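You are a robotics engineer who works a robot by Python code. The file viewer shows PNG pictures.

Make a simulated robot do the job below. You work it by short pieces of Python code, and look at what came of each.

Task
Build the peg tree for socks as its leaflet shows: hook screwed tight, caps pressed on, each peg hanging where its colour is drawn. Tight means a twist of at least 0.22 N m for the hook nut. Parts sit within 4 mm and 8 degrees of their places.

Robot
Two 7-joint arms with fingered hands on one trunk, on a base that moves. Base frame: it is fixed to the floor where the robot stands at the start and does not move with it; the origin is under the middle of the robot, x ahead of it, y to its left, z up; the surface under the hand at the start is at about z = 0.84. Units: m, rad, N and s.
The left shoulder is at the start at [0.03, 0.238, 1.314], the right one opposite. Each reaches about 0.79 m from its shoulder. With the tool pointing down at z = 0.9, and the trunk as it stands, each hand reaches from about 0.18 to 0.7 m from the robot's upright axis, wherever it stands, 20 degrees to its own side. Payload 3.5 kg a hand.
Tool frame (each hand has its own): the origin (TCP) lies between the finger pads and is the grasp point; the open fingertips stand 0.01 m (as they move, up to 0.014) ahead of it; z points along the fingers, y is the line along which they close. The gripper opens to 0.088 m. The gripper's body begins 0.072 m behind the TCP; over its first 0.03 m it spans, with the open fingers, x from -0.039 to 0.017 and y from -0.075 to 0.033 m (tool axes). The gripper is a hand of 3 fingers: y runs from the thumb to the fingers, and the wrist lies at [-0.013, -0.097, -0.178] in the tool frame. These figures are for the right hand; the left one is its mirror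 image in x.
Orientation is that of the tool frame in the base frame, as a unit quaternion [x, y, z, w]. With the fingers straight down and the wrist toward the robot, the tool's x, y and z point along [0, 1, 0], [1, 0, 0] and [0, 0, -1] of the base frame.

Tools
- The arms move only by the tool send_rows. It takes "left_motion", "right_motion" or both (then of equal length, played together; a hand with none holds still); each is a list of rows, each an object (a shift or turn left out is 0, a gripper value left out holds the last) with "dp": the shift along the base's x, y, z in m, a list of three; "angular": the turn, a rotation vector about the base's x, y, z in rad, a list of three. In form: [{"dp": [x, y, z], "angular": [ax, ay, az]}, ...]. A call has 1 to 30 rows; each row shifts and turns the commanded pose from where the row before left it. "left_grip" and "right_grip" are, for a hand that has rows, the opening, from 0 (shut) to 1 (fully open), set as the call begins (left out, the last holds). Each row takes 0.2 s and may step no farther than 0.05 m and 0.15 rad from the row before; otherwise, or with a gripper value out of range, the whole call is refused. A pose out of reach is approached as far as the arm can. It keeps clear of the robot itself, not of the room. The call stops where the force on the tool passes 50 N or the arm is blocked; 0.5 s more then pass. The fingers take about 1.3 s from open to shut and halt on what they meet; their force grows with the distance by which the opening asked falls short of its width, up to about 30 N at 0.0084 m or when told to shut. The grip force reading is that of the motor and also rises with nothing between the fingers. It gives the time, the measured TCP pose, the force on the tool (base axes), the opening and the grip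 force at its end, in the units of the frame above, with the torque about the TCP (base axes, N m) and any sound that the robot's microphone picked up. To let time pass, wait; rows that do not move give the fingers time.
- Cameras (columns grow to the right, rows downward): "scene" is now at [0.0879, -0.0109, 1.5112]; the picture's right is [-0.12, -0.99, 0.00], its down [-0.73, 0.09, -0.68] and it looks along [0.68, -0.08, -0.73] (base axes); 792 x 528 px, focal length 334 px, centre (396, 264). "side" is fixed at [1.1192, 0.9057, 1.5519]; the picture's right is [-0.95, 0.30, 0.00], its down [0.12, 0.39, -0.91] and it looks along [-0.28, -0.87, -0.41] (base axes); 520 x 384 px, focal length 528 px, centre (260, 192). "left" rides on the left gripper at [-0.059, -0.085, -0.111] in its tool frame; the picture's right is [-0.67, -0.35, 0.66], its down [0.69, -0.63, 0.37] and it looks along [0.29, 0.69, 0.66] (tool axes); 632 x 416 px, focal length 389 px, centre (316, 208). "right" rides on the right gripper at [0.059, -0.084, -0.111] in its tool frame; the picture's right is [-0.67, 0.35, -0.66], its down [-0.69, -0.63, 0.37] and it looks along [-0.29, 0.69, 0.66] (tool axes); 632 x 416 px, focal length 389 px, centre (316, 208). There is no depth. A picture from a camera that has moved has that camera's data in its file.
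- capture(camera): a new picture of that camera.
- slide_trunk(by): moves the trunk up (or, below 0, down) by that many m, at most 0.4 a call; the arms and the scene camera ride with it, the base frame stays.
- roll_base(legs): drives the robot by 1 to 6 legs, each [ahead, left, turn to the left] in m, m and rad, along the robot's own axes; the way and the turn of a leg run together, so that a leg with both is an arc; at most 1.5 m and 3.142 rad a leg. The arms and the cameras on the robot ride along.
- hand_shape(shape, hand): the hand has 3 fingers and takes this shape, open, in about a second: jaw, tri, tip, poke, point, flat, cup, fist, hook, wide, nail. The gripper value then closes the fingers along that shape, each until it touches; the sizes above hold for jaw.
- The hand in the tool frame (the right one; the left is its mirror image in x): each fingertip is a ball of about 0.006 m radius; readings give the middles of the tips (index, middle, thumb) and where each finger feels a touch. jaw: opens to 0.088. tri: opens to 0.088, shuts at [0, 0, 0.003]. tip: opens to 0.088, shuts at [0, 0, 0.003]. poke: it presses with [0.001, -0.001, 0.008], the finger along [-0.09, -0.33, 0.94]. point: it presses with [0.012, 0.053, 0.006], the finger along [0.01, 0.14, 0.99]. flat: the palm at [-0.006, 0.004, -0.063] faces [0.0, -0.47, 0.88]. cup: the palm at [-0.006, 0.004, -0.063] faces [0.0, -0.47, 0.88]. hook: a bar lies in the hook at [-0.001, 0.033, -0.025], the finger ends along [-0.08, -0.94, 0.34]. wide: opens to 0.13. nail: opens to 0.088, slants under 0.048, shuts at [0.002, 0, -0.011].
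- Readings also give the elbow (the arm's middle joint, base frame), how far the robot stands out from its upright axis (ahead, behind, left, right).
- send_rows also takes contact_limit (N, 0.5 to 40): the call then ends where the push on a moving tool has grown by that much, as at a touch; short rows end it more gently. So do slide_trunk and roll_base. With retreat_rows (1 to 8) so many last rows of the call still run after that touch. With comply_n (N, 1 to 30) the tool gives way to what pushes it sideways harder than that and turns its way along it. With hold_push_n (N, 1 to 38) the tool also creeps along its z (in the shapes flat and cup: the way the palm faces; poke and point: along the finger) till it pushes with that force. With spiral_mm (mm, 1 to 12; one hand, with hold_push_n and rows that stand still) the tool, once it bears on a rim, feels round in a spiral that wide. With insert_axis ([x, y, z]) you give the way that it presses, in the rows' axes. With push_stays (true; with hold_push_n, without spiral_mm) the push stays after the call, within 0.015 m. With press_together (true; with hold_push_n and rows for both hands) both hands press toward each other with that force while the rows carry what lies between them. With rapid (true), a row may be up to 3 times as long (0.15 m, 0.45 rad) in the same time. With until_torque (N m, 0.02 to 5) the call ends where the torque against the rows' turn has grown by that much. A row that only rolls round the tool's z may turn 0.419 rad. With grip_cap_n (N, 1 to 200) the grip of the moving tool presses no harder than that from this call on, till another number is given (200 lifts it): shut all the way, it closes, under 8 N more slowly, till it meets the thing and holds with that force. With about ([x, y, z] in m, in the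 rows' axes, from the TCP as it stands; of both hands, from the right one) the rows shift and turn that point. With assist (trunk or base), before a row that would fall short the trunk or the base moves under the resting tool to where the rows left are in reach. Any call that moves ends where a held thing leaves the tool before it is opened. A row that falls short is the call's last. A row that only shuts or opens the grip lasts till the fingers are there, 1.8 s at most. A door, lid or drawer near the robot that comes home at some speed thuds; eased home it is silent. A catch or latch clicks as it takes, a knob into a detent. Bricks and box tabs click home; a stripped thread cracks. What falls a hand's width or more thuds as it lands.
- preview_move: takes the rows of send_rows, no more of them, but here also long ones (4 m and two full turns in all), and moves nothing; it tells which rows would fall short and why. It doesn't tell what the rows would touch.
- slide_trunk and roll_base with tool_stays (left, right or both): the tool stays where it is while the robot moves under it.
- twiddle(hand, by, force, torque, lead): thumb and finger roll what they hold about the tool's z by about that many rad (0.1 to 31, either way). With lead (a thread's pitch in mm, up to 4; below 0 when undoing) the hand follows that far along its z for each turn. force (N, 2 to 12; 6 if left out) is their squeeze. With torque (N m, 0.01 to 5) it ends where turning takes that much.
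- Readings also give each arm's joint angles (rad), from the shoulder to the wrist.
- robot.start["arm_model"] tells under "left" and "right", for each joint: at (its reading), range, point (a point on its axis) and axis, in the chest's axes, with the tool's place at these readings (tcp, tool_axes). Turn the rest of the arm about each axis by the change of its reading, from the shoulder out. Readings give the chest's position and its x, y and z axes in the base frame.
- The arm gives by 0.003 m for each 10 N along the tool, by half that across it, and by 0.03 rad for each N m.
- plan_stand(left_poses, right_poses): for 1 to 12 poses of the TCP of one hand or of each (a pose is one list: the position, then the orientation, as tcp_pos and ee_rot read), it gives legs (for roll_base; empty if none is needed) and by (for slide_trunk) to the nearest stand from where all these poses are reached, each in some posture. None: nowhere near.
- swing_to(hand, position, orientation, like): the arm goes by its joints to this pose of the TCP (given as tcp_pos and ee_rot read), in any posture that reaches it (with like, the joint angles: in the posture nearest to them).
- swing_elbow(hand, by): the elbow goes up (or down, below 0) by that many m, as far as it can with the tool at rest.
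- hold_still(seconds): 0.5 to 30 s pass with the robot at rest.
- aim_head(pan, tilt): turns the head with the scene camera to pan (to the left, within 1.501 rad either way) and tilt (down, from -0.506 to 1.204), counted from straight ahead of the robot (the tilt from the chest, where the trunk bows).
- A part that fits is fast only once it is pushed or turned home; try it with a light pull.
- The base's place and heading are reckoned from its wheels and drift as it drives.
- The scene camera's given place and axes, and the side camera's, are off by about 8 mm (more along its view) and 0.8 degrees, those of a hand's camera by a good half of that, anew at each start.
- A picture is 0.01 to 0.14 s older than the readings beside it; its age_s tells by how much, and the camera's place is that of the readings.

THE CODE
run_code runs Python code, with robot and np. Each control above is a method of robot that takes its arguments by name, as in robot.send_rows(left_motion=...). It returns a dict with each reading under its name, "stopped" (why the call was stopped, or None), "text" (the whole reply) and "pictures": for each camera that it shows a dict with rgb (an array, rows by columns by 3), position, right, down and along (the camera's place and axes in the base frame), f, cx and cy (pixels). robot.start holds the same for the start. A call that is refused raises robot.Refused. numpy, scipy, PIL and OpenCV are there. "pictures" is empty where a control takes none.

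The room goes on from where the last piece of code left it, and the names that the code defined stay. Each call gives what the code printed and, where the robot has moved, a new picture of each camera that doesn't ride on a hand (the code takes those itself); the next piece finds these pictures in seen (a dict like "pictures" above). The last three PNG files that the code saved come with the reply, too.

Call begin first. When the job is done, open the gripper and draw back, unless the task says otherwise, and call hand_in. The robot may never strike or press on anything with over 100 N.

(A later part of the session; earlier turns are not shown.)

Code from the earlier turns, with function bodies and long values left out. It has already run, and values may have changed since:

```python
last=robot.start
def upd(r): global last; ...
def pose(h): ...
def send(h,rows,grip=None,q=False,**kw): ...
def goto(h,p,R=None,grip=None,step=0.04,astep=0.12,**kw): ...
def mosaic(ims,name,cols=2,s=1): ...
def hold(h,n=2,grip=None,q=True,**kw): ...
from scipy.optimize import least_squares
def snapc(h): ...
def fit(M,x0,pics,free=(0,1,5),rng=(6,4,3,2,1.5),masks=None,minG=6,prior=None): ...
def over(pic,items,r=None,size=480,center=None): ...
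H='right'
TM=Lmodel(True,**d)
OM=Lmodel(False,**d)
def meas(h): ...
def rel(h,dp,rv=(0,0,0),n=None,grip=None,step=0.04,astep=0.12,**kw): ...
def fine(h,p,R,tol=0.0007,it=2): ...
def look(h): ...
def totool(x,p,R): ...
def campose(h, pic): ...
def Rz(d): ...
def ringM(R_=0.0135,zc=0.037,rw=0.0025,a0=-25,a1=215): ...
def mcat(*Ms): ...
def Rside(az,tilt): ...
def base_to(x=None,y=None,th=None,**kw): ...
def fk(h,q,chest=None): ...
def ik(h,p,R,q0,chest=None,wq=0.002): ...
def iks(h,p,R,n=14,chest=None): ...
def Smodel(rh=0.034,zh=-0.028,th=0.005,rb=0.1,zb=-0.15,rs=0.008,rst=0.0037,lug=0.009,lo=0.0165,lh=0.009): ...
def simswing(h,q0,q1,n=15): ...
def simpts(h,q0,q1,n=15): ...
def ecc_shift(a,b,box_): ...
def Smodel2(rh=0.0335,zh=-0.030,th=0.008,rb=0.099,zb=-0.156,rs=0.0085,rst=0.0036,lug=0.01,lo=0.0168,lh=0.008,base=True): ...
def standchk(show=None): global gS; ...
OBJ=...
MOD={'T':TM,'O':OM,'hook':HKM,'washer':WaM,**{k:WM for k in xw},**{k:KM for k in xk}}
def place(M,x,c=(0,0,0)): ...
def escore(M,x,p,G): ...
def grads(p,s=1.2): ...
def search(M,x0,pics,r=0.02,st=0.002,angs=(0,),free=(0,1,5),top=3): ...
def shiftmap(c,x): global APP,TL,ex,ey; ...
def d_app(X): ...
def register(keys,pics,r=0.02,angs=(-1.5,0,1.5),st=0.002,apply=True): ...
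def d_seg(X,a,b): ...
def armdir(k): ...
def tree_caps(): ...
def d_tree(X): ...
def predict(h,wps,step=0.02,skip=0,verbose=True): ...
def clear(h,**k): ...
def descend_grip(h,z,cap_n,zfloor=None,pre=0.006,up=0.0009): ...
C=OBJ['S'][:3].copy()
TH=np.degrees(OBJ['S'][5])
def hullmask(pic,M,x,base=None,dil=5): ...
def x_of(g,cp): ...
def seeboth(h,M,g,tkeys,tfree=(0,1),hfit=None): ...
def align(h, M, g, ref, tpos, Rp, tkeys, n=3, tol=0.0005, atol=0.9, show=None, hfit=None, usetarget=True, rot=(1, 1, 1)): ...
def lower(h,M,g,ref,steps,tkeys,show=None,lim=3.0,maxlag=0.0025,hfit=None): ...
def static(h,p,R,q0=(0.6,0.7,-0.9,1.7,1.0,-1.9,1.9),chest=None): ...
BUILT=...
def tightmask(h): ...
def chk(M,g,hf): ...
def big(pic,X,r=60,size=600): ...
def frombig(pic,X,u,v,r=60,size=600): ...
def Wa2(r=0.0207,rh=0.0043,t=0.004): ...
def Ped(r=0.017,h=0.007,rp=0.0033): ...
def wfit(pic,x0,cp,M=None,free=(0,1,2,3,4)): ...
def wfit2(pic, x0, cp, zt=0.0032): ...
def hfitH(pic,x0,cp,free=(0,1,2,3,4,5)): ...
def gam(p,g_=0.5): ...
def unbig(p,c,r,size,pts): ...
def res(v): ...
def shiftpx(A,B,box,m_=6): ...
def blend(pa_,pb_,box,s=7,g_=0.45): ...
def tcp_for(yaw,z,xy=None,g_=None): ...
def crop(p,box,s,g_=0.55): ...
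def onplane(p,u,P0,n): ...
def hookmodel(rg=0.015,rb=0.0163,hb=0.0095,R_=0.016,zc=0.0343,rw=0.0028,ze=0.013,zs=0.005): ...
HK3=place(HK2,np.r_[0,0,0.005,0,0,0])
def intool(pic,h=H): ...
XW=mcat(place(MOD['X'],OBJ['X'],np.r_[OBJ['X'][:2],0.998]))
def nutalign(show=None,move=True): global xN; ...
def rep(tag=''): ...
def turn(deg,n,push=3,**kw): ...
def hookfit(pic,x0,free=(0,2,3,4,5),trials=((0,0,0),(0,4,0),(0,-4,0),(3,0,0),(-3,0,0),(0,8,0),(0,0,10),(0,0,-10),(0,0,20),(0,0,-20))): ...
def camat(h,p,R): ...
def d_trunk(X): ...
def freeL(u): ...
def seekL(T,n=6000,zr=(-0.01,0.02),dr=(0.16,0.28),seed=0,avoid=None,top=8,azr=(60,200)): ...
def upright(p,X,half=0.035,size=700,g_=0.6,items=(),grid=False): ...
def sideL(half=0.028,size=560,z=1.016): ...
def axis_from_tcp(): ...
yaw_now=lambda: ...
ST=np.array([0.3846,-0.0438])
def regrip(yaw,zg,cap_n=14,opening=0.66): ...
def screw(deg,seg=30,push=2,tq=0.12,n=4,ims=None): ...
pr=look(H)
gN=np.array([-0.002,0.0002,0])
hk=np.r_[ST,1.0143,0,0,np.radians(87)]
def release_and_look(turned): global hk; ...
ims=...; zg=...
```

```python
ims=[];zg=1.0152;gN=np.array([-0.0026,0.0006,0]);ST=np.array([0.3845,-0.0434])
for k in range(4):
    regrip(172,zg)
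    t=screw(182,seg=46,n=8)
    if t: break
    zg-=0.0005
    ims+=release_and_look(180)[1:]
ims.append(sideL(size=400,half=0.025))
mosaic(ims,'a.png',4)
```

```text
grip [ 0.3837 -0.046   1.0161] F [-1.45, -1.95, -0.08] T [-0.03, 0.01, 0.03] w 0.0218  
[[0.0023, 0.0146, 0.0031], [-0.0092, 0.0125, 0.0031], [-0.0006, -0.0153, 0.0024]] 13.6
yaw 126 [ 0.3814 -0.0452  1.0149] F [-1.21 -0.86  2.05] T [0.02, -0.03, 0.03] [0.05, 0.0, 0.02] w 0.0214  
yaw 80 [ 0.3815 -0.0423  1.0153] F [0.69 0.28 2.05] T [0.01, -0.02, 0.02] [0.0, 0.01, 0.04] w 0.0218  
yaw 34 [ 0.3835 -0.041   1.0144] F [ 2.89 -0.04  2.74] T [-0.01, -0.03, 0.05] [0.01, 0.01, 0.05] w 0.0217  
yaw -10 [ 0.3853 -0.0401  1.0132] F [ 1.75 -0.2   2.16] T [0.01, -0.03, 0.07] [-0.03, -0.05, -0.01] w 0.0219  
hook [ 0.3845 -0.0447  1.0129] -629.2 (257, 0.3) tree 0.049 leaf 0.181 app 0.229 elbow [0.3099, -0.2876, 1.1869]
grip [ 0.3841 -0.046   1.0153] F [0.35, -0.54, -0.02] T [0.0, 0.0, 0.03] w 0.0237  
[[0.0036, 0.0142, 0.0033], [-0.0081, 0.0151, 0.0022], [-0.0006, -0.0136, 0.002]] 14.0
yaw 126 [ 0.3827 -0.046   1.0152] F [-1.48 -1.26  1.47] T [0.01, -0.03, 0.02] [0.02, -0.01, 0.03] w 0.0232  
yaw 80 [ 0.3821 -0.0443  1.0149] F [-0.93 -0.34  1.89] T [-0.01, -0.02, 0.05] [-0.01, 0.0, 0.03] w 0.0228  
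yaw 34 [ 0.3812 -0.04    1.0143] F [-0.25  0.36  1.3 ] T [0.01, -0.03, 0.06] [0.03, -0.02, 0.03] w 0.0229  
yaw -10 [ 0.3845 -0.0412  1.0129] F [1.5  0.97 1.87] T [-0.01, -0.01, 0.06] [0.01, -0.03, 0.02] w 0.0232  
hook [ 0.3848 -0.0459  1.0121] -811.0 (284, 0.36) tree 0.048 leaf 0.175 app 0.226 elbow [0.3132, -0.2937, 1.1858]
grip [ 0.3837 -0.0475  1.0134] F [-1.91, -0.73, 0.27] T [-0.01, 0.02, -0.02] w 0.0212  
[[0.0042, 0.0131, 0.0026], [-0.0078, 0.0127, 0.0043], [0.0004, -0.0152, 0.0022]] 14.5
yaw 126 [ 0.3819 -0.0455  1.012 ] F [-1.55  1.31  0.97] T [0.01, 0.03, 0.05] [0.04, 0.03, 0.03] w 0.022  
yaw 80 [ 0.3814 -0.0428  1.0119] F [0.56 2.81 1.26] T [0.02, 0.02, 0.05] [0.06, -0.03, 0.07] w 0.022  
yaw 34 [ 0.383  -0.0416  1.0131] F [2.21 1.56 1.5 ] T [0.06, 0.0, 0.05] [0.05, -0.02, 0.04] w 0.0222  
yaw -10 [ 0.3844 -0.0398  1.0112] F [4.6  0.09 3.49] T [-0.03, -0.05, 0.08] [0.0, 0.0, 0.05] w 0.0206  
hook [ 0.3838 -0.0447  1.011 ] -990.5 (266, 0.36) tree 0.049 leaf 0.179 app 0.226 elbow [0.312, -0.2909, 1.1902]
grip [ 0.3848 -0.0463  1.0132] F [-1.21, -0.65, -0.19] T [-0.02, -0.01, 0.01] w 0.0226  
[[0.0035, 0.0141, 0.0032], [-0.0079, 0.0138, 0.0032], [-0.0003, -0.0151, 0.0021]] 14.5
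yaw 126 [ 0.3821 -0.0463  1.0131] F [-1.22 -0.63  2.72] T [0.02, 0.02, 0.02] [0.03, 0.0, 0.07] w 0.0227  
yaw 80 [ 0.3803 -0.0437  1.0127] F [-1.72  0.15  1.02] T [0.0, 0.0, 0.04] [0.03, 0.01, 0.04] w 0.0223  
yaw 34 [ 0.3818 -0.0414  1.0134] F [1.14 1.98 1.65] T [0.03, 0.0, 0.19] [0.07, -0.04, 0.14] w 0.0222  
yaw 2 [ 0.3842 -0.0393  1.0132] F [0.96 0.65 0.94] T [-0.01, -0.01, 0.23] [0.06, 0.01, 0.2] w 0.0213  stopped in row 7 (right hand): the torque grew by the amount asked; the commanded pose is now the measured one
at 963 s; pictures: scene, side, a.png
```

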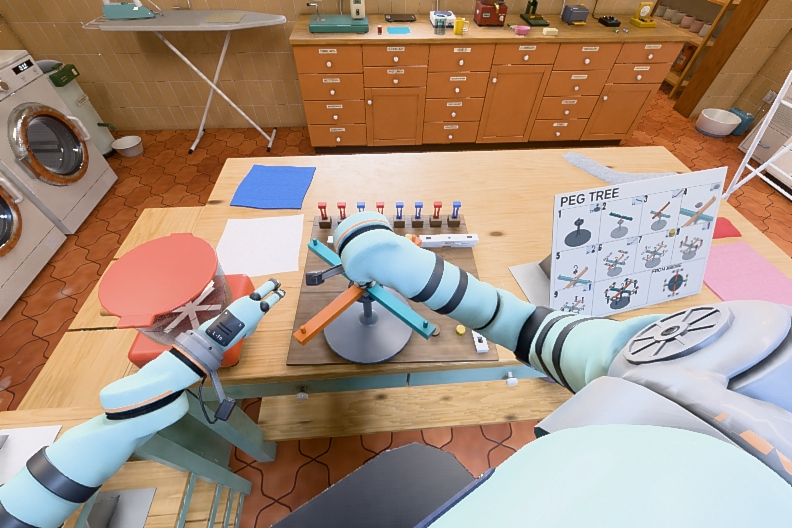

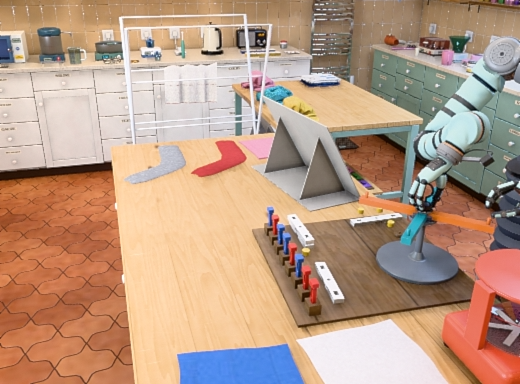

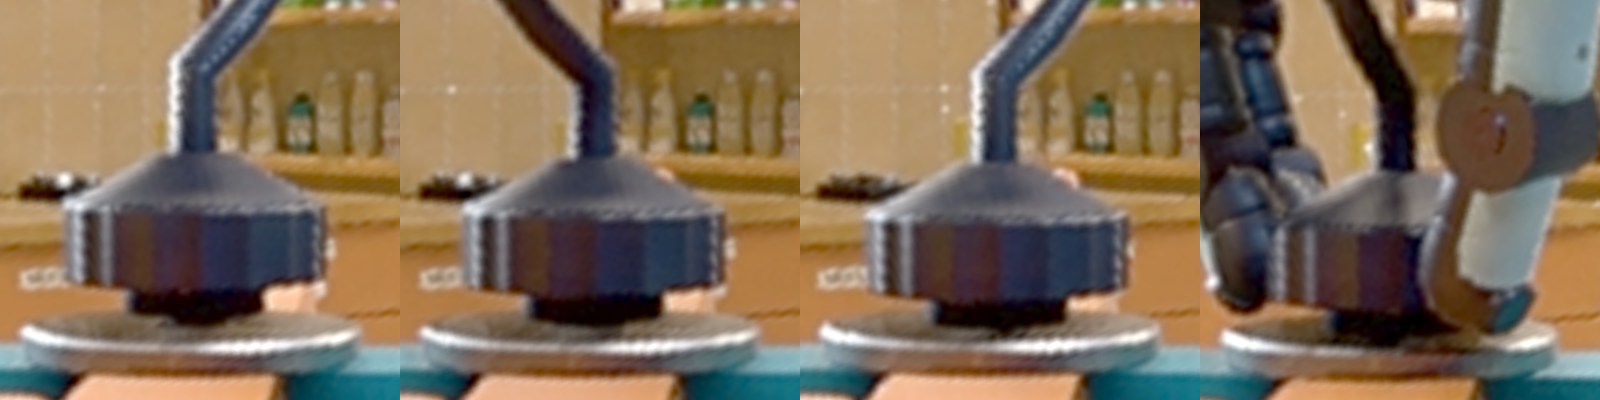

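```python
print(clear(H))
Ts=[]
for k in range(4): hold(H,1);Ts.append(last['right_ft_torque'][2])
print(Ts)
ims=release_and_look(170)
pc0=look(H);x1,q1=fit(XW,np.r_[ST,1.0005,0,0,0],[pc0],free=(0,1,5),rng=(6,4,2.5,1.5),masks=[hullmask(pc0,HK3,hk)]);print('cross',x1,q1)
Ts=[]
for k in range(6): hold(H,1);Ts.append(last['right_ft_torque'][2])
print('free',Ts)
mosaic(ims,'a.png',2)
```

```text
tree 0.016 leaf 0.201 app 0.204 elbow [0.2055, -0.2996, 1.0611]
[0.21, 0.23, 0.25, 0.22]
hook [ 0.3841 -0.0444  1.0107] -1148.0 (287, 0.3) tree 0.049 leaf 0.180 app 0.227 elbow [0.3088, -0.2917, 1.1882]
cross [ 0.3854 -0.0435  1.0005  0.      0.     -0.0245] (134, 0.32)
free [-0.02, -0.01, 0.02, 0.01, -0.01, 0.03]
at 975 s; pictures: scene, side, a.png
```

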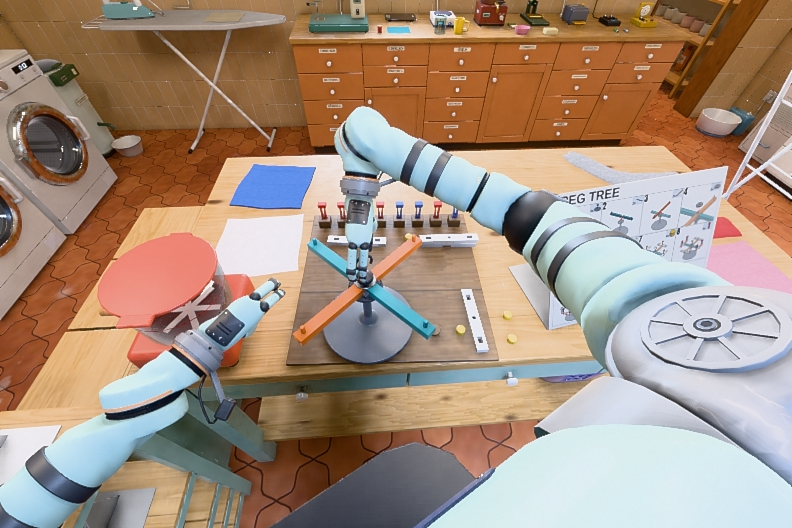

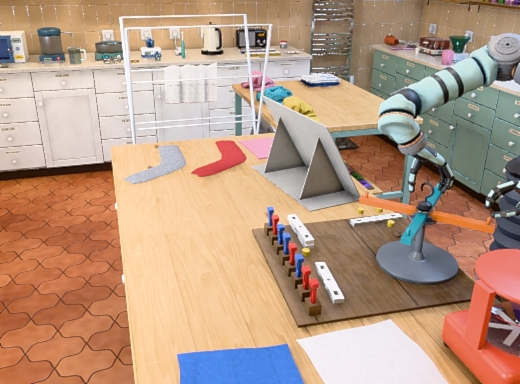

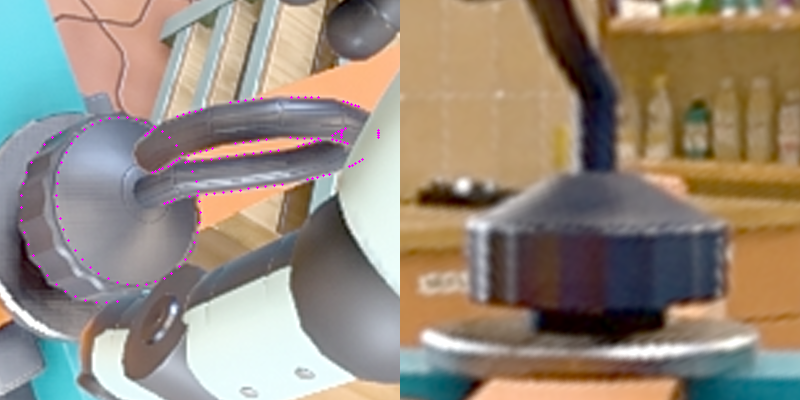

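```python
z=pose(H)[0][2];goto(H,*tcp_for(90,z),q=True,astep=0.14)
r=upd(robot.swing_elbow(hand=H,by=0.06));print(last['right_elbow'],r['stopped'])
regrip(30,1.0135,cap_n=24)
def tq(n=4):
    v=[]
    for k in range(n): hold(H,1);v.append(last['right_ft_torque'][2])
    return float(np.mean(v))
pA=look(H)
for k in range(14):
    ab=pose(H)[1].apply(gN)
    r=send(H,[{'dp':[0,0,0],'angular':[0,0,-np.radians(1.5)]}]*2,q=True,about=ab.tolist());snd=r.get('sound')
    t=tq(3);print('yaw %.1f'%yaw_now(),'Tz %.3f'%t,last['right_mean force'],last['right_grip_width'],snd or '',r['stopped'] or '')
    if t>0.30 or snd: break
pB=look(H)
mosaic([gam(pA,0.7),gam(pB,0.7)],'a.png',2)
```

```text
[0.2757, -0.4013, 1.1981] None
grip [ 0.3802 -0.0382  1.0132] F [0.91, 4.73, 0.32] T [0.04, -0.06, -0.02] w 0.0181  
[[0.0067, 0.0071, 0.0018], [-0.0093, 0.0142, 0.0043], [-0.0002, -0.0142, 0.0024]] 23.9
yaw 27.2 Tz 0.147 [-4.19, 9.08, 0.19] 0.0177  
yaw 24.2 Tz 0.100 [8.54, 11.78, 1.08] 0.0009  
yaw 21.3 Tz 0.270 [9.79, 14.68, 1.05] 0.0004  
yaw 18.4 Tz 0.270 [9.56, 11.65, 0.78] 0.0001  
yaw 15.4 Tz 0.220 [9.49, 10.21, 0.05] 0.0001  
yaw 12.3 Tz 0.077 [6.56, 5.94, -0.02] 0.0001  
yaw 8.8 Tz 0.087 [6.57, 6.91, 0.0] 0.0001  
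yaw 6.0 Tz 0.097 [7.71, 7.06, 0.37] 0.0001  
yaw 3.0 Tz 0.120 [8.71, 7.12, 0.18] 0.0001  
yaw 1.1 Tz 0.103 [7.59, 5.02, -2.23] 0.0001  stopped in row 2 (right hand): the held thing left the tool; the commanded pose is now the measured one
yaw -1.6 Tz 0.107 [8.3, 4.69, -1.44] 0.0001  
yaw -4.8 Tz 0.097 [8.27, 4.2, -0.84] 0.0001  
yaw -7.8 Tz 0.093 [8.23, 4.98, -1.79] 0.0001  
yaw -10.7 Tz 0.107 [8.88, 5.51, -1.7] 0.0001
at 1016 s; pictures: scene, side, a.png
```

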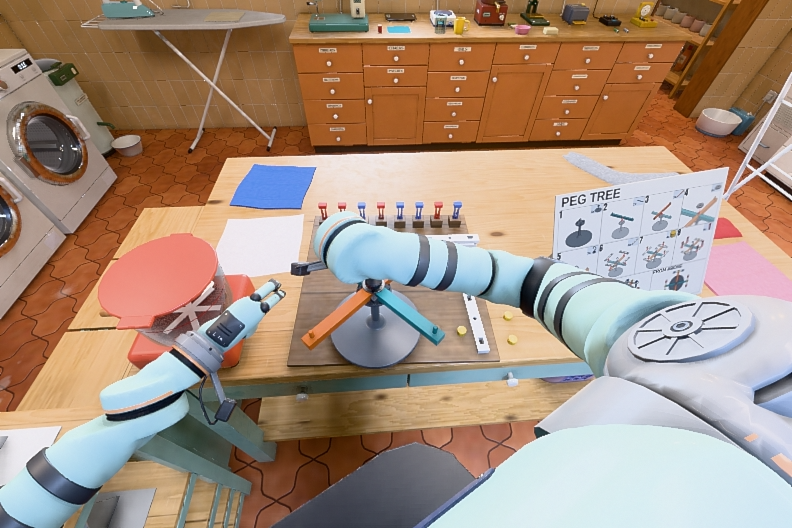

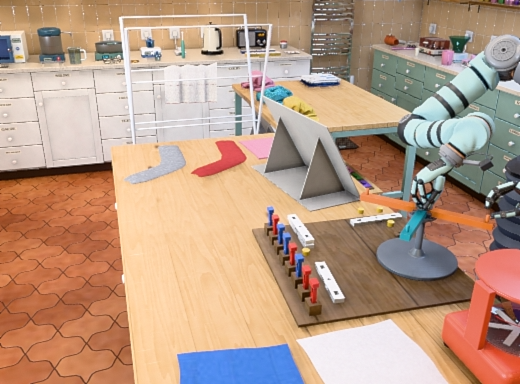

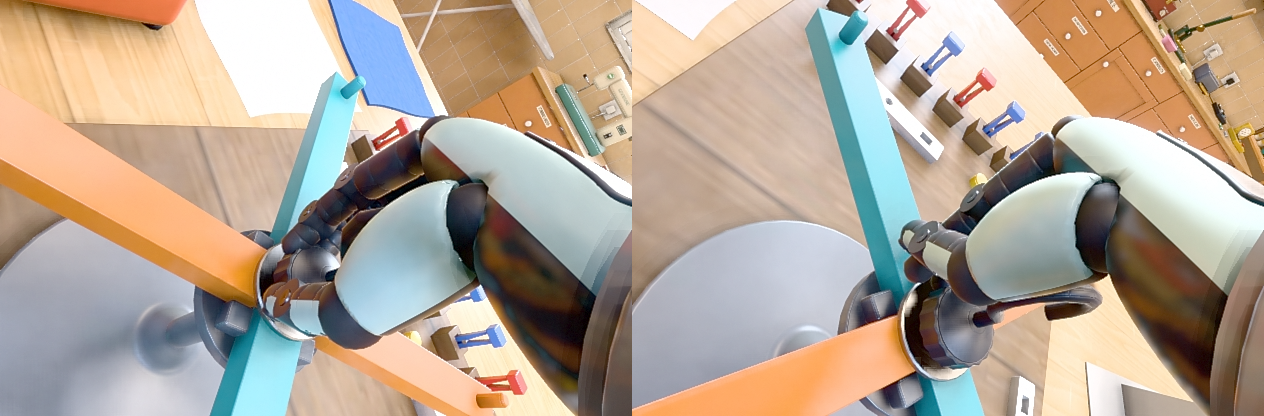

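```python
s0=sideL(size=500,half=0.06,z=1.02)
for k in range(12):
    F=np.array(last['right_mean force'])
    if np.linalg.norm(F[:2])<0.8: break
    d=np.r_[F[:2]/np.linalg.norm(F[:2])*0.002,0]
    rel(H,d,n=2,q=True);hold(H,2);rep()
pB=look(H)
mosaic([s0,sideL(size=500,half=0.06,z=1.02),gam(pB,0.7)],'a.png',3)
```

```text
[ 0.3894 -0.0375  1.0153] F [7.42, 3.29, -1.35] T [0.01, -0.02, 0.08] w 0.0001  
 [ 0.3919 -0.0368  1.0129] F [4.69, 0.91, -2.09] T [-0.02, -0.03, 0.06] w 0.0001  
 [ 0.3938 -0.0346  1.0147] F [3.87, 2.36, -0.94] T [0.05, -0.03, 0.06] w 0.0001  
 [ 0.3943 -0.0341  1.0149] F [1.94, 0.71, -0.57] T [-0.01, 0.0, -0.02] w 0.0001  
 [ 0.3959 -0.0339  1.0143] F [0.23, 0.11, 0.23] T [-0.01, 0.01, 0.03] w 0.0001
at 1022 s; pictures: scene, side, a.png
```

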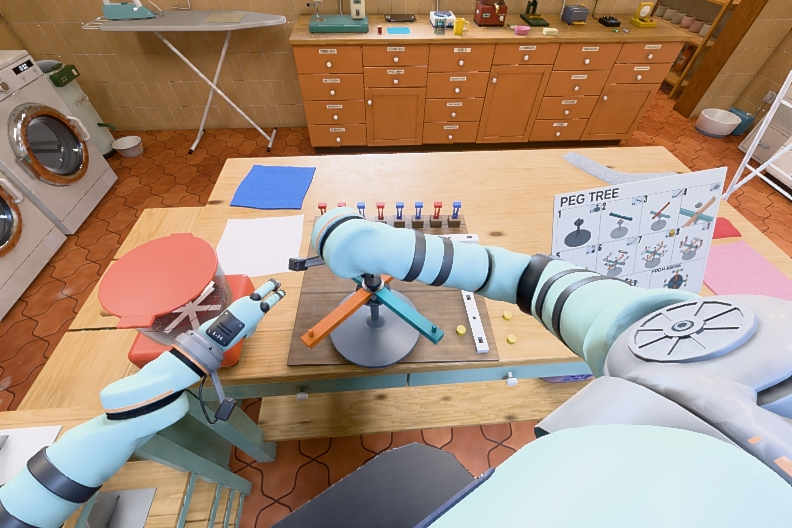

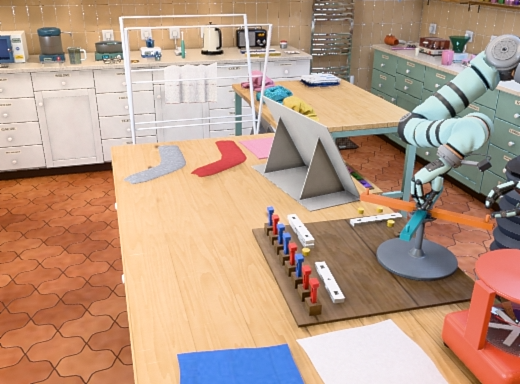

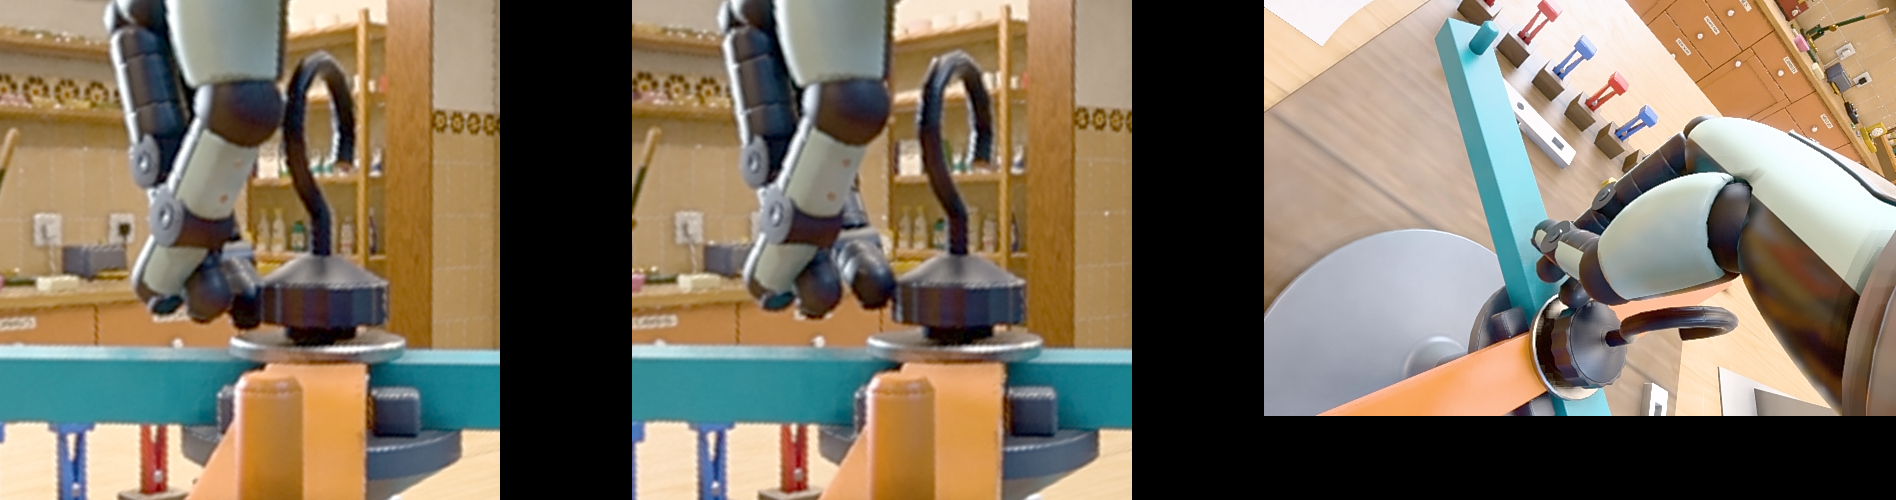

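```python
rel(H,[0.003,0.010,0.0],n=3,q=True,contact_limit=3);r=rel(H,[0,0,0.075],step=0.008,q=True,contact_limit=3);rep()
hold(H,5,0.66)
z=pose(H)[0][2]
ST0=np.array([0.372,-0.062]);pics=[]
for y in (20,70,120,165):
    goto(H,*tcp_for(y,1.09,xy=ST0),q=True,astep=0.14);pics.append(look(H))
pg=[gam(p,0.6) for p in pics]
x,q=search(HK3,np.r_[ST0,1.011,0,0,np.radians(-68)],pg[1:3],r=0.012,st=0.002,angs=range(-20,21,10));print(x[:3],np.degrees(x[5]),q)
x,q=fit(HK3,x,pg,free=(0,1,2,5));print(x[:3],np.degrees(x[5]),q);hk=x
xx,q=search(XW,np.r_[hk[:2],1.0005,0,0,0],pics,r=0.002,st=0.002,angs=np.arange(-6,6.1,1));print(xx,q)
xx,q=fit(XW,xx,pics,free=(0,1,2,3,4,5));print(xx[:3],np.degrees(xx[3:]),q)
mosaic([over(p,[(HK3,hk),(XW,xx)],size=500,r=200,center=hk[:3]) for p in pg],'a.png',2)
```

```text
[ 0.3989 -0.025   1.0891] F None T [0.0, 0.01, 0.01] w 0.0001  
[ 0.3748 -0.0598  1.011 ] -69.95631465366726 (315, 0.31)
[ 0.3749 -0.0595  1.0107] -68.47442273907843 (592, 0.36)
[ 0.374  -0.0594  1.0005  0.      0.     -0.0296] (512, 0.49)
[ 0.3754 -0.0582  0.9989] [-2.536  -1.0413 -2.0351] (642, 0.26)
at 1036 s; pictures: scene, side, a.png
```

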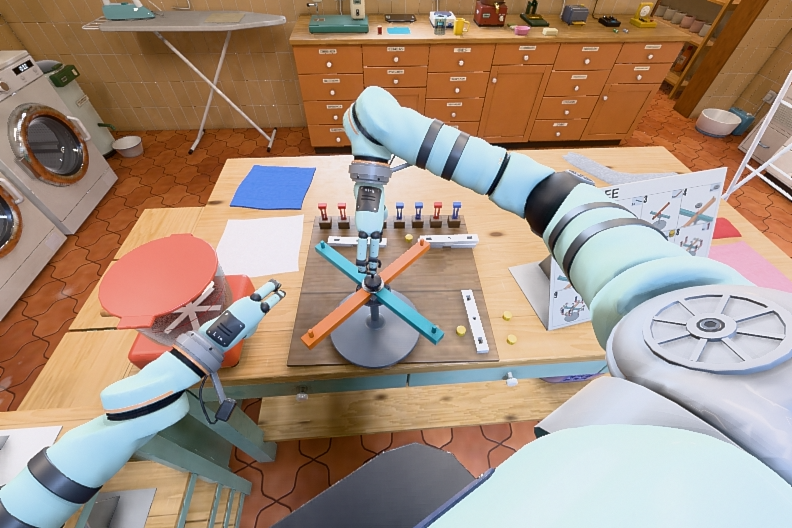

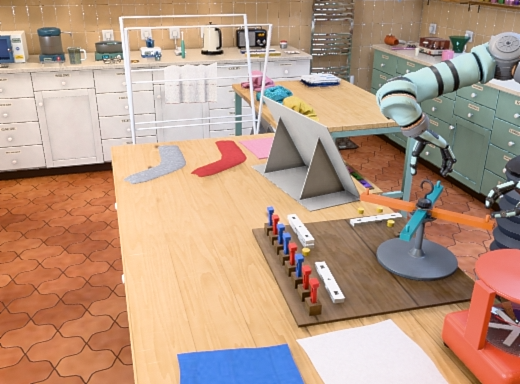

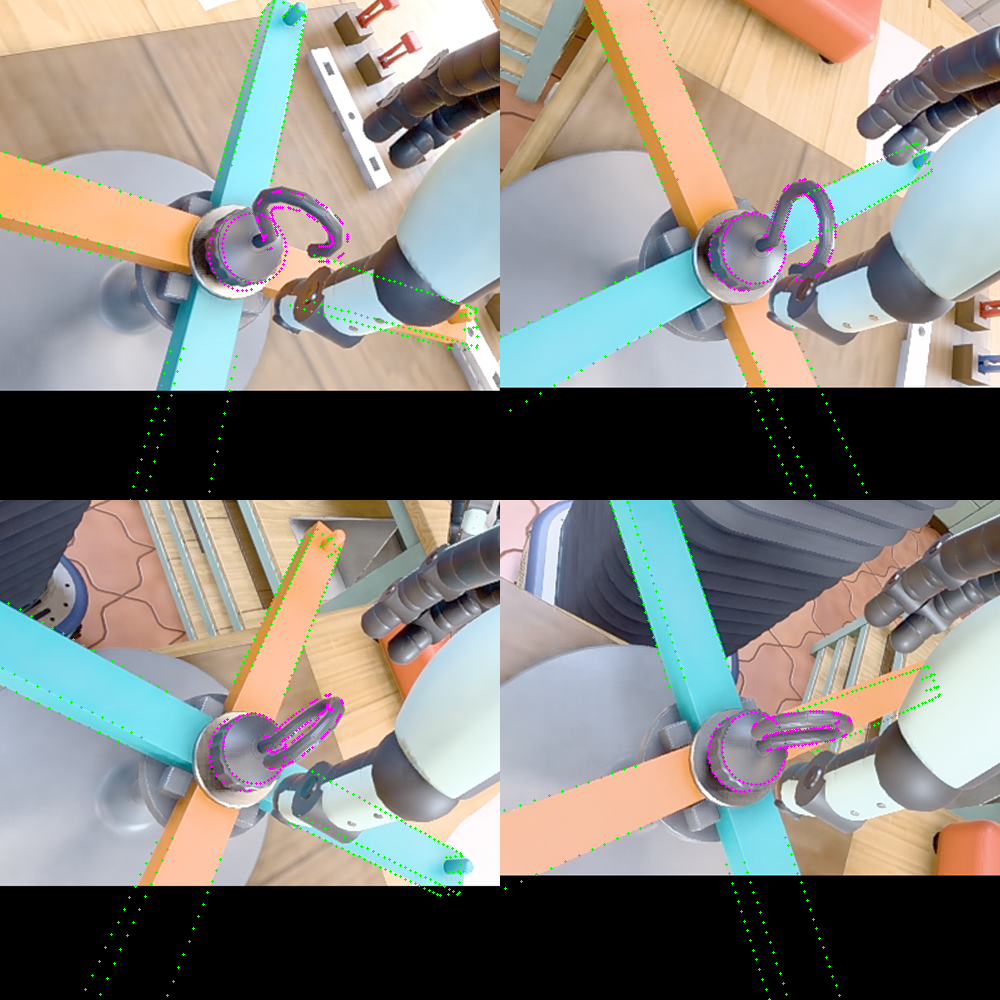

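```python
for k,p in enumerate(pics):
    m=hullmask(p,HK3,hk)
    xx,q=search(XW,np.r_[hk[:2],1.0005,0,0,np.radians(-1.5)],[dict(p,mask=m)],r=0.002,st=0.002,angs=np.arange(-3,3.1,1));print(k,xx[:2],np.degrees(xx[5]).round(2),q)
pm=[dict(p,mask=hullmask(p,HK3,hk)) for p in pics]
for z0 in (0.9985,1.0005):
    xx,q=fit(XW,np.r_[hk[:2],z0,0,0,np.radians(-1.7)],pm,free=(0,1,2,5),rng=(6,4,2.5,1.5));print(xx[:3],np.degrees(xx[3:]),q)
    xx,q=fit(XW,xx,pm,free=(0,1,2,3,4,5),rng=(4,2.5,1.5));print(xx[:3],np.degrees(xx[3:]),q)
for key,M in(('T',TM),('O',OM)):
    x0=OBJ[key].copy();x0[:3]=[*hk[:2],0.9975];x0[5]-=np.radians(1.7)
    x,q=fit(M,x0,pm,free=(0,1,2,3,4,5),rng=(6,4,2.5,1.5));print(key,x[:3],np.degrees(x[3:]).round(2),q)
xf,q=fit(MOD['F'],np.r_[hk[:2],1.0125,0,0,0.74],pm,free=(0,1,2),rng=(8,5,3,1.5));print('foot',xf,q)
pl=snapc('left')
mosaic([upright(pl,np.r_[hk[:2],0.99],half=0.16,size=800),gam(pl,0.7)],'a.png',2)
```

```text
0 [ 0.3738 -0.0583] -2.14 (173, 0.3)
1 [ 0.3759 -0.061 ] -1.09 (157, 0.32)
2 [ 0.3742 -0.0609] -2.25 (194, 0.53)
3 [ 0.3737 -0.0606] -2.23 (132, 0.2)
[ 0.374  -0.0593  0.9999] [ 0.     0.    -1.757] (519, 0.44)
[ 0.3754 -0.0583  0.9989] [-2.4242 -0.9223 -2.0185] (624, 0.27)
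[ 0.374  -0.0593  0.9999] [ 0.     0.    -1.761] (516, 0.43)
[ 0.3754 -0.0582  0.9988] [-2.4353 -0.9416 -2.0274] (626, 0.28)
T [ 0.3772 -0.0571  0.9956] [ 0.24  0.85 42.17] (433, 0.34)
O [ 0.3724 -0.0542  0.9944] [ -0.15   2.21 131.06] (407, 0.23)
foot [ 0.3754 -0.059   1.0144  0.      0.      0.74  ] (81, 0.32)
at 1036 s; pictures: a.png
```

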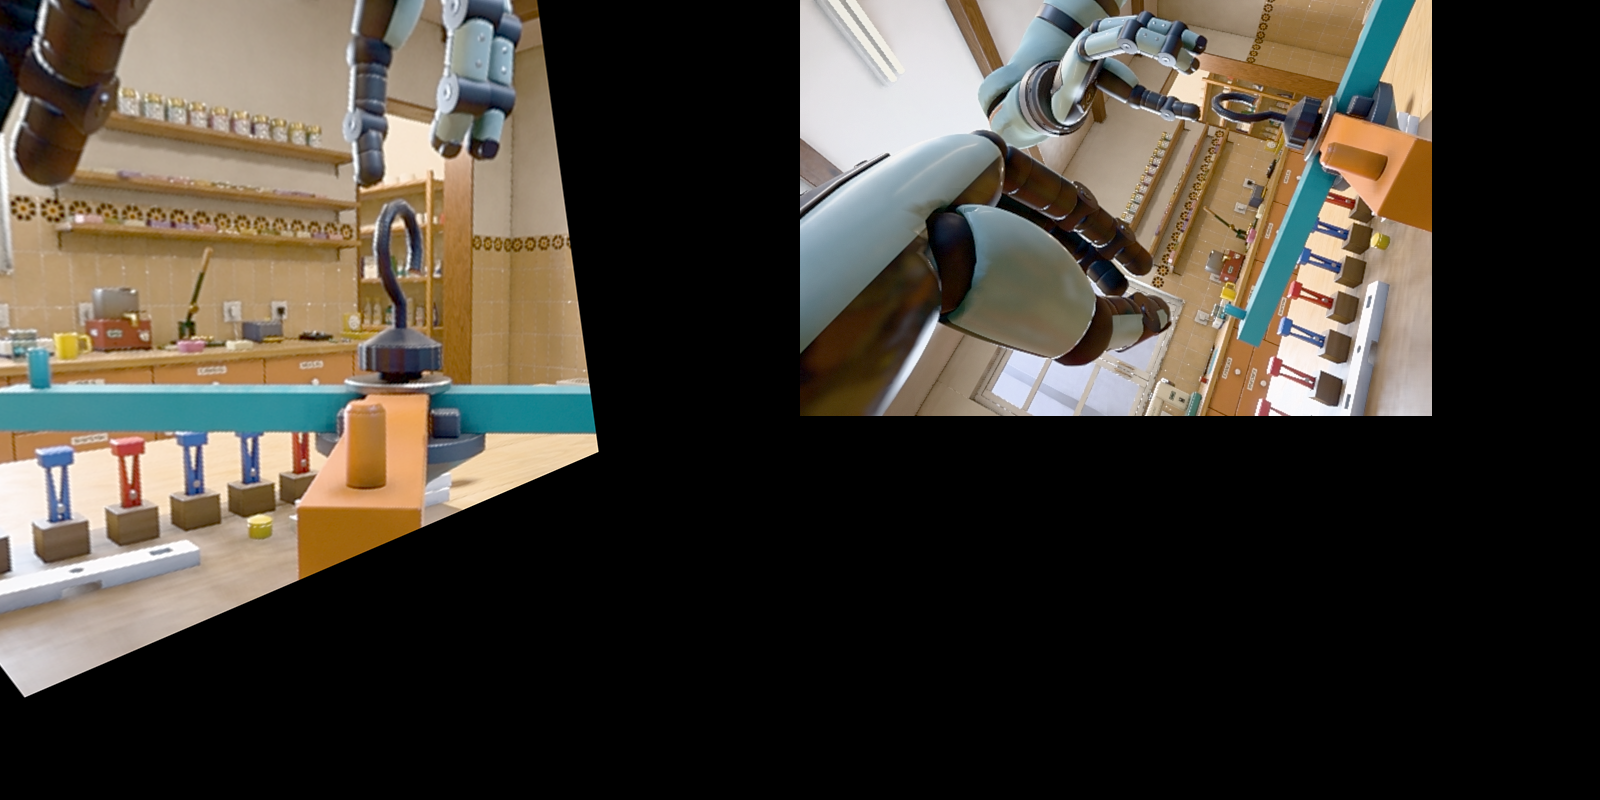

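```python
ST=np.array([0.3749,-0.0595]);gN=np.array([0.0005,0.0003,0])
def settree(c,dth):
    global C,TH
    for k in('T','O','S','F','X','washer'):
        OBJ[k][:2]=c
        if k!='washer': OBJ[k][5]+=dth
    TH+=np.degrees(dth);C=OBJ['S'][:3].copy()
settree(ST,np.radians(-1.9));BUILT.add('hook')
XW=mcat(place(MOD['X'],OBJ['X'],np.r_[OBJ['X'][:2],0.998]))
yw=28
goto(H,*tcp_for(90,1.09),q=True,astep=0.14);goto(H,*tcp_for(yw,1.09),q=True,astep=0.14);fine(H,*tcp_for(yw,1.09))
r=rel(H,[0,0,-0.05],step=0.008,q=True,contact_limit=3);fine(H,*tcp_for(yw,1.04))
r=rel(H,[0,0,1.0135-meas(H)[0][2]],step=0.005,q=True,contact_limit=3);rep()
def nut_in_tool(show=None):
    p=look(H);cp=campose(H,p);pg=gam(p,0.6);pg['mask']=tightmask(H)
    x0=hk.copy();x0[2]=hk[2]
    x,q=search(HK3,x0,[pg],r=0.002,st=0.002,angs=(-16,-8,0))
    t=totool(x,*cp)[0];print('nut in tool',(t*1000).round(1),'az %.1f'%np.degrees(x[5]),q,'tcp',cp[0])
    if show is not None: show.append(over(pg,[(HK3,x)],size=450,r=85,center=x[:3]+[0,0,0.012]))
    return t,x,cp
sh=[]
for k in range(3):
    t,x,cp=nut_in_tool(sh);e=(t-gN)*[1,1,0]
    if np.linalg.norm(e)<0.0006: break
    rel(H,cp[1].apply(e),q=True)
mosaic(sh,'a.png',3);print(clear(H))
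```

```text
[ 0.3734 -0.0607  1.0128] F None T [-0.02, 0.02, 0.03] w 0.0574  
nut in tool [1.1 1.1 0.8] az -69.7 (125, 0.29) tcp [ 0.3722 -0.0617  1.0115]
nut in tool [1.1 0.9 1.3] az -69.6 (126, 0.42) tcp [ 0.3724 -0.0615  1.012 ]
nut in tool [-0.6  1.3  3.4] az -74.3 (123, 0.42) tcp [ 0.3739 -0.0594  1.0141]
tree -0.009 leaf 0.169 app 0.231 elbow [0.2455, -0.3918, 1.1349]
at 1047 s; pictures: scene, side, a.png
```

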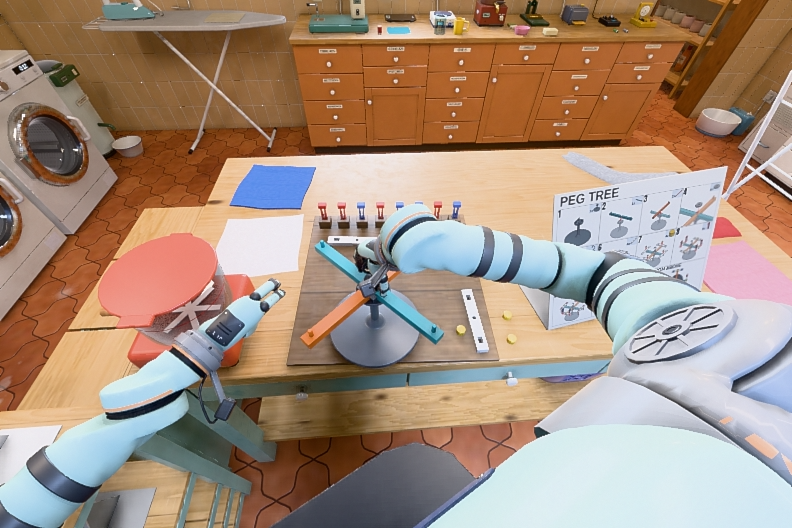

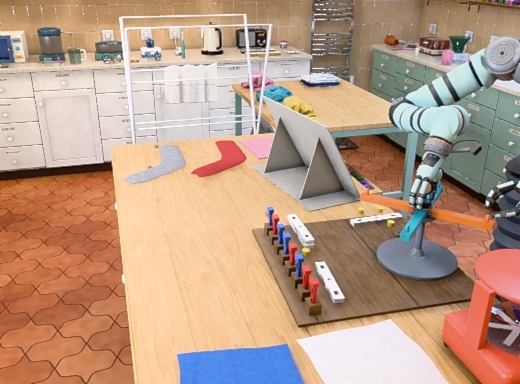

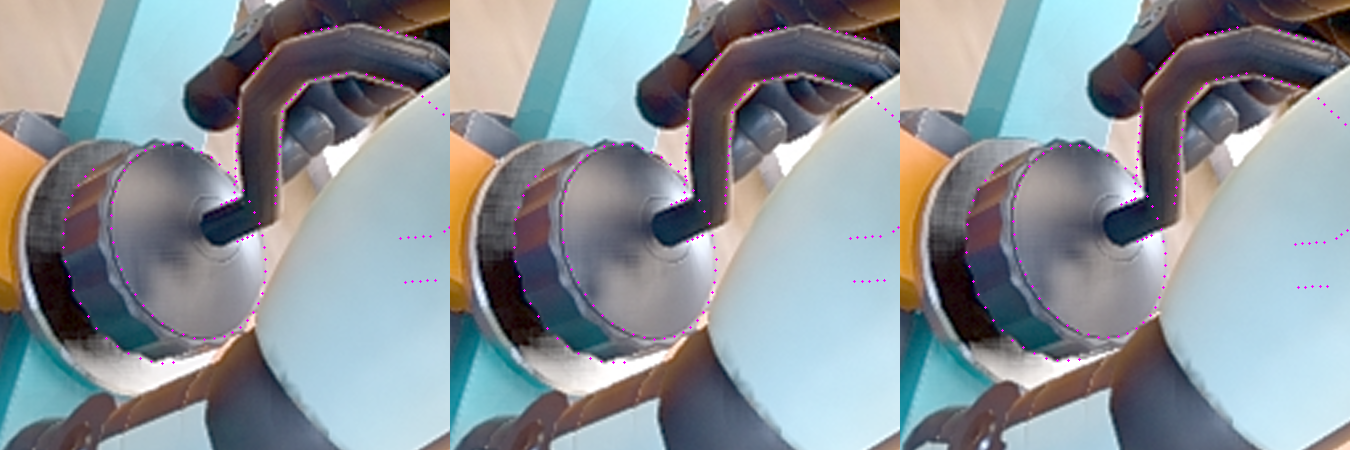

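```python
def nutc():
    T=np.array(last['right_touch'])[:,:2]
    if len(T)<3: return None
    s=least_squares(lambda v:np.hypot(*(T-v[:2]).T)-v[2],[0,0,0.015]);return (s.x*1000).round(1)
def st(tag=''):
    t=tq(3);R=pose(H)[1];F=np.array(last['right_mean force'])
    print(tag,'yaw %.1f'%yaw_now(),np.array(last['right_tcp_pos']),'Tz %.3f'%t,'Ftool',R.inv().apply(F).round(1),'w',last['right_grip_width'],'gf',last['right_gripper_force'],'centre',nutc(),(np.array(last['right_fingertips'])[:,:2]*1000).round(1).tolist());return t,F
print(meas(H)[0])
for k in range(4):
    r=hold(H,1,0.0,grip_cap_n=15)
    if r[H+'_gripper_force']>10: break
t,F=st('grip');sh=[];t_,x,cp=nut_in_tool(sh)
def tighten(nmax,goal,stepdeg=3):
    for k in range(nmax):
        ab=pose(H)[1].apply(gN)
        r=send(H,[{'dp':[0,0,0],'angular':[0,0,-np.radians(stepdeg/2)]}]*2,q=True,about=ab.tolist());snd=r.get('sound')
        if snd or r['stopped'] or r['right_grip_width']<0.018: print('!!',snd,r['stopped'],r['right_grip_width']);return
        t,F=st()
        if t>goal or np.linalg.norm(F[:2])>5.5 or last['right_grip_width']<0.018: return
if np.linalg.norm(F[:2])<4.5: tighten(4,0.30)
t_,x,cp=nut_in_tool(sh)
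mosaic(sh,'a.png',3)
```

```text
[ 0.3752 -0.0594  1.0127]
grip yaw 28.2 [ 0.3757 -0.0602  1.0116] Tz -0.020 Ftool [-0.4  0.1  0.2] w 0.0229 gf 15.1 centre [ 1.   0.1 14.8] [[5.8, 17.1], [-8.7, 16.2], [-0.1, -18.8]]
nut in tool [ 0.6 -0.7  2.5] az -77.7 (101, 0.28) tcp [ 0.375  -0.0591  1.0132]
 yaw 25.6 [ 0.3757 -0.0601  1.0117] Tz 0.097 Ftool [ 0.7 -0.3 -0.4] w 0.0227 gf 15.1 centre [ 1.1 -1.1 14.9] [[5.3, 17.4], [-8.7, 16.2], [-1.6, -19.6]]
 yaw 22.6 [ 0.3757 -0.0603  1.0118] Tz 0.180 Ftool [ 2.2  0.9 -0.2] w 0.0222 gf 14.9 centre [-0.8 -0.9 15.3] [[5.3, 17.4], [-8.7, 16.2], [-1.6, -19.6]]
 yaw 19.6 [ 0.3757 -0.0602  1.0118] Tz 0.243 Ftool [0.8 0.2 0.1] w 0.0226 gf 15.6 centre [ 1.1 -1.5 15.4] [[5.3, 17.4], [-8.7, 16.2], [-1.6, -19.6]]
 yaw 17.0 [ 0.3758 -0.0602  1.0117] Tz 0.283 Ftool [-0.8 -0.1  0.4] w 0.0228 gf 15.4 centre [-0.1 -0.8 15.2] [[5.3, 17.4], [-8.7, 16.2], [-1.7, -19.4]]
nut in tool [ 1.5 -2.2  0.7] az -74.9 (106, 0.28) tcp [ 0.3749 -0.0591  1.0114]
at 1057 s; pictures: scene, side, a.png
```

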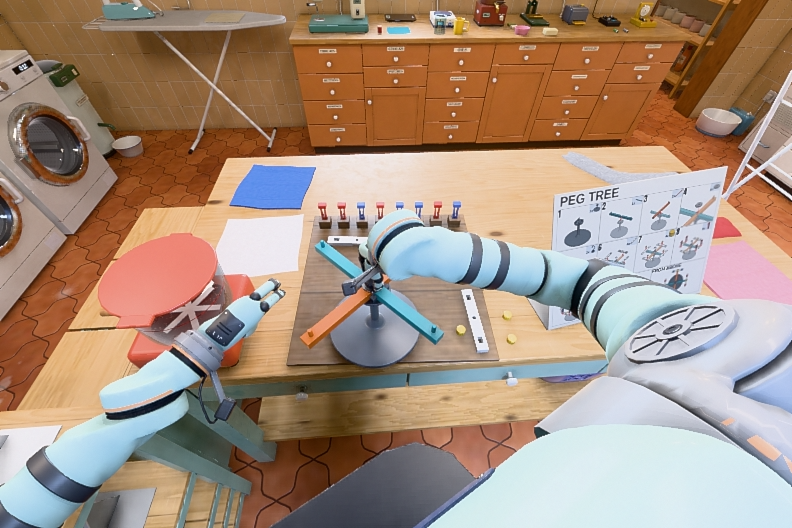

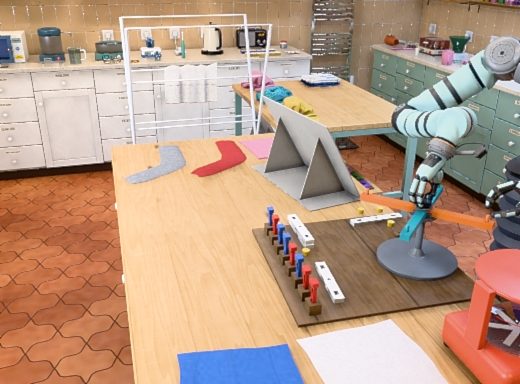

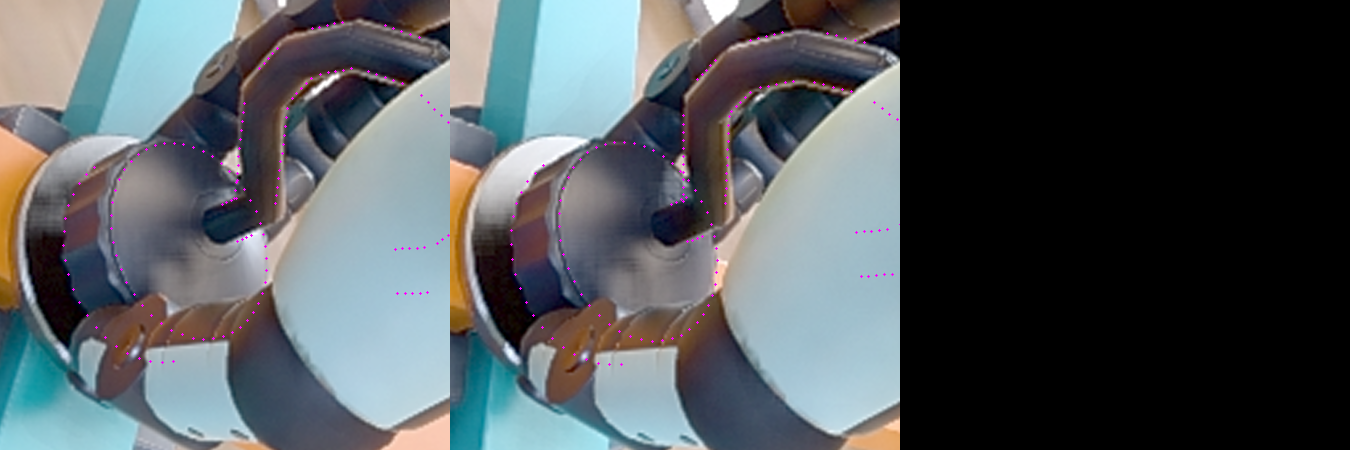

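```python
tighten(6,0.325)
t,F=st('hold')
sh=[];t_,x,cp=nut_in_tool(sh)
mosaic(sh,'a.png',1)
```

```text
yaw 13.5 [ 0.3758 -0.0571  1.0132] Tz 0.060 Ftool [2.4 1.5 0.1] w 0.0219 gf 14.8 centre [-0.1 -0.5 14.6] [[5.0, 16.1], [-8.7, 16.2], [3.9, -17.7]]
 yaw 10.3 [ 0.3757 -0.0561  1.0135] Tz -0.060 Ftool [ 5.6  1.6 -0.3] w 0.0212 gf 15.2 centre [-2.  -0.7 15. ] [[5.0, 16.1], [-9.6, 17.7], [1.7, -18.7]]
hold yaw 10.3 [ 0.3757 -0.0565  1.0134] Tz -0.070 Ftool [ 4.6  0.8 -0.1] w 0.0217 gf 14.6 centre [-1.8 -0.2 14.3] [[5.0, 16.1], [-9.6, 17.7], [0.6, -18.8]]
nut in tool [-2.5 -1.3  2.6] az -76.2 (92, 0.33) tcp [ 0.3751 -0.0571  1.0133]
at 1063 s; pictures: scene, side, a.png
```

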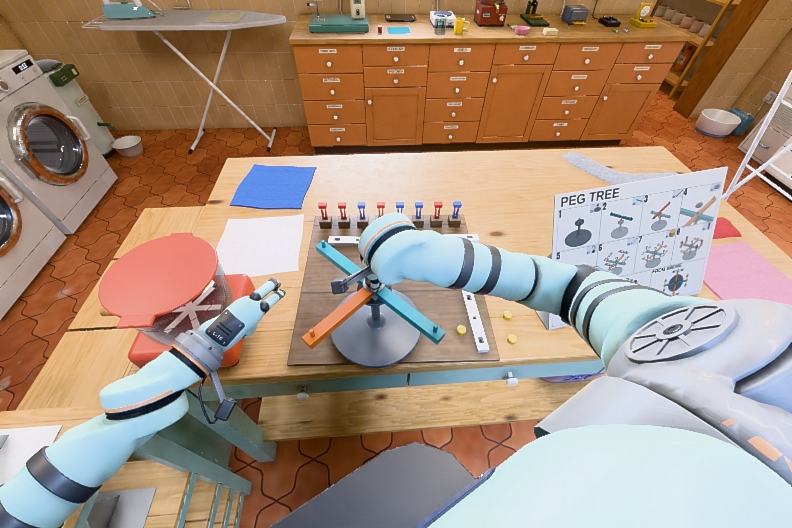

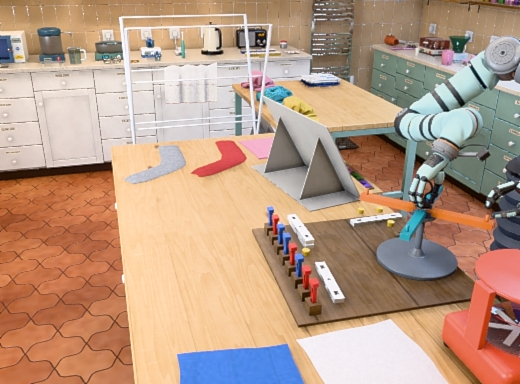

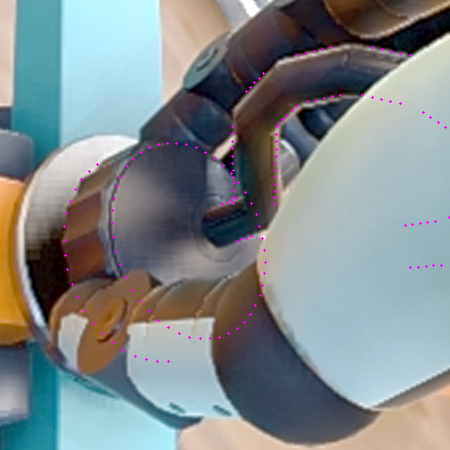

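```python
def survey_nut():
    global hk
    r=hold(H,4,0.66);print('sound',r.get('sound'));rel(H,[0,0,0.05],step=0.012,q=True)
    z=pose(H)[0][2];pics=[]
    for y in (30,75,120):
        goto(H,*tcp_for(y,z),q=True,astep=0.14);pics.append(look(H))
    pg=[gam(p,0.6) for p in pics];az=[];ac=[];cs=[]
    for p,p0 in zip(pg,pics):
        x,q=search(HK3,hk,[p],r=0.002,st=0.002,angs=range(-24,9,8))
        xx,q2=search(XW,np.r_[hk[:2],1.0,0,0,0],[dict(p0,mask=hullmask(p0,HK3,x))],r=0.002,st=0.002,angs=(-2,-1,0,1))
        print('  hook',x[:2],np.degrees(x[5]).round(1),q,'cross',xx[:2],np.degrees(xx[5]).round(2),q2);az.append(x[5])
    x0=hk.copy();x0[5]=np.median(az)
    hk,q=fit(HK3,x0,pg,free=(0,1,2,5));print('hook',hk[:3],np.degrees(hk[5]).round(1),q)
    return pg
pg=survey_nut()
mosaic([over(pg[1],[(HK3,hk)],size=500),upright(snapc('left'),np.r_[ST,1.016],half=0.03,size=500)],'a.png',2)
```

```text
sound None
  hook [ 0.376  -0.0604] -74.6 (167, 0.27) cross [ 0.3776 -0.0617] 1.05 (179, 0.29)
  hook [ 0.3744 -0.0598] -74.3 (168, 0.34) cross [ 0.3735 -0.0588] 1.21 (118, 0.17)
  hook [ 0.3752 -0.06  ] -74.7 (171, 0.32) cross [ 0.3733 -0.0612] -0.11 (187, 0.42)
hook [ 0.3752 -0.0605  1.0116] -74.7 (435, 0.34)
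at 1071 s; pictures: scene, side, a.png
```

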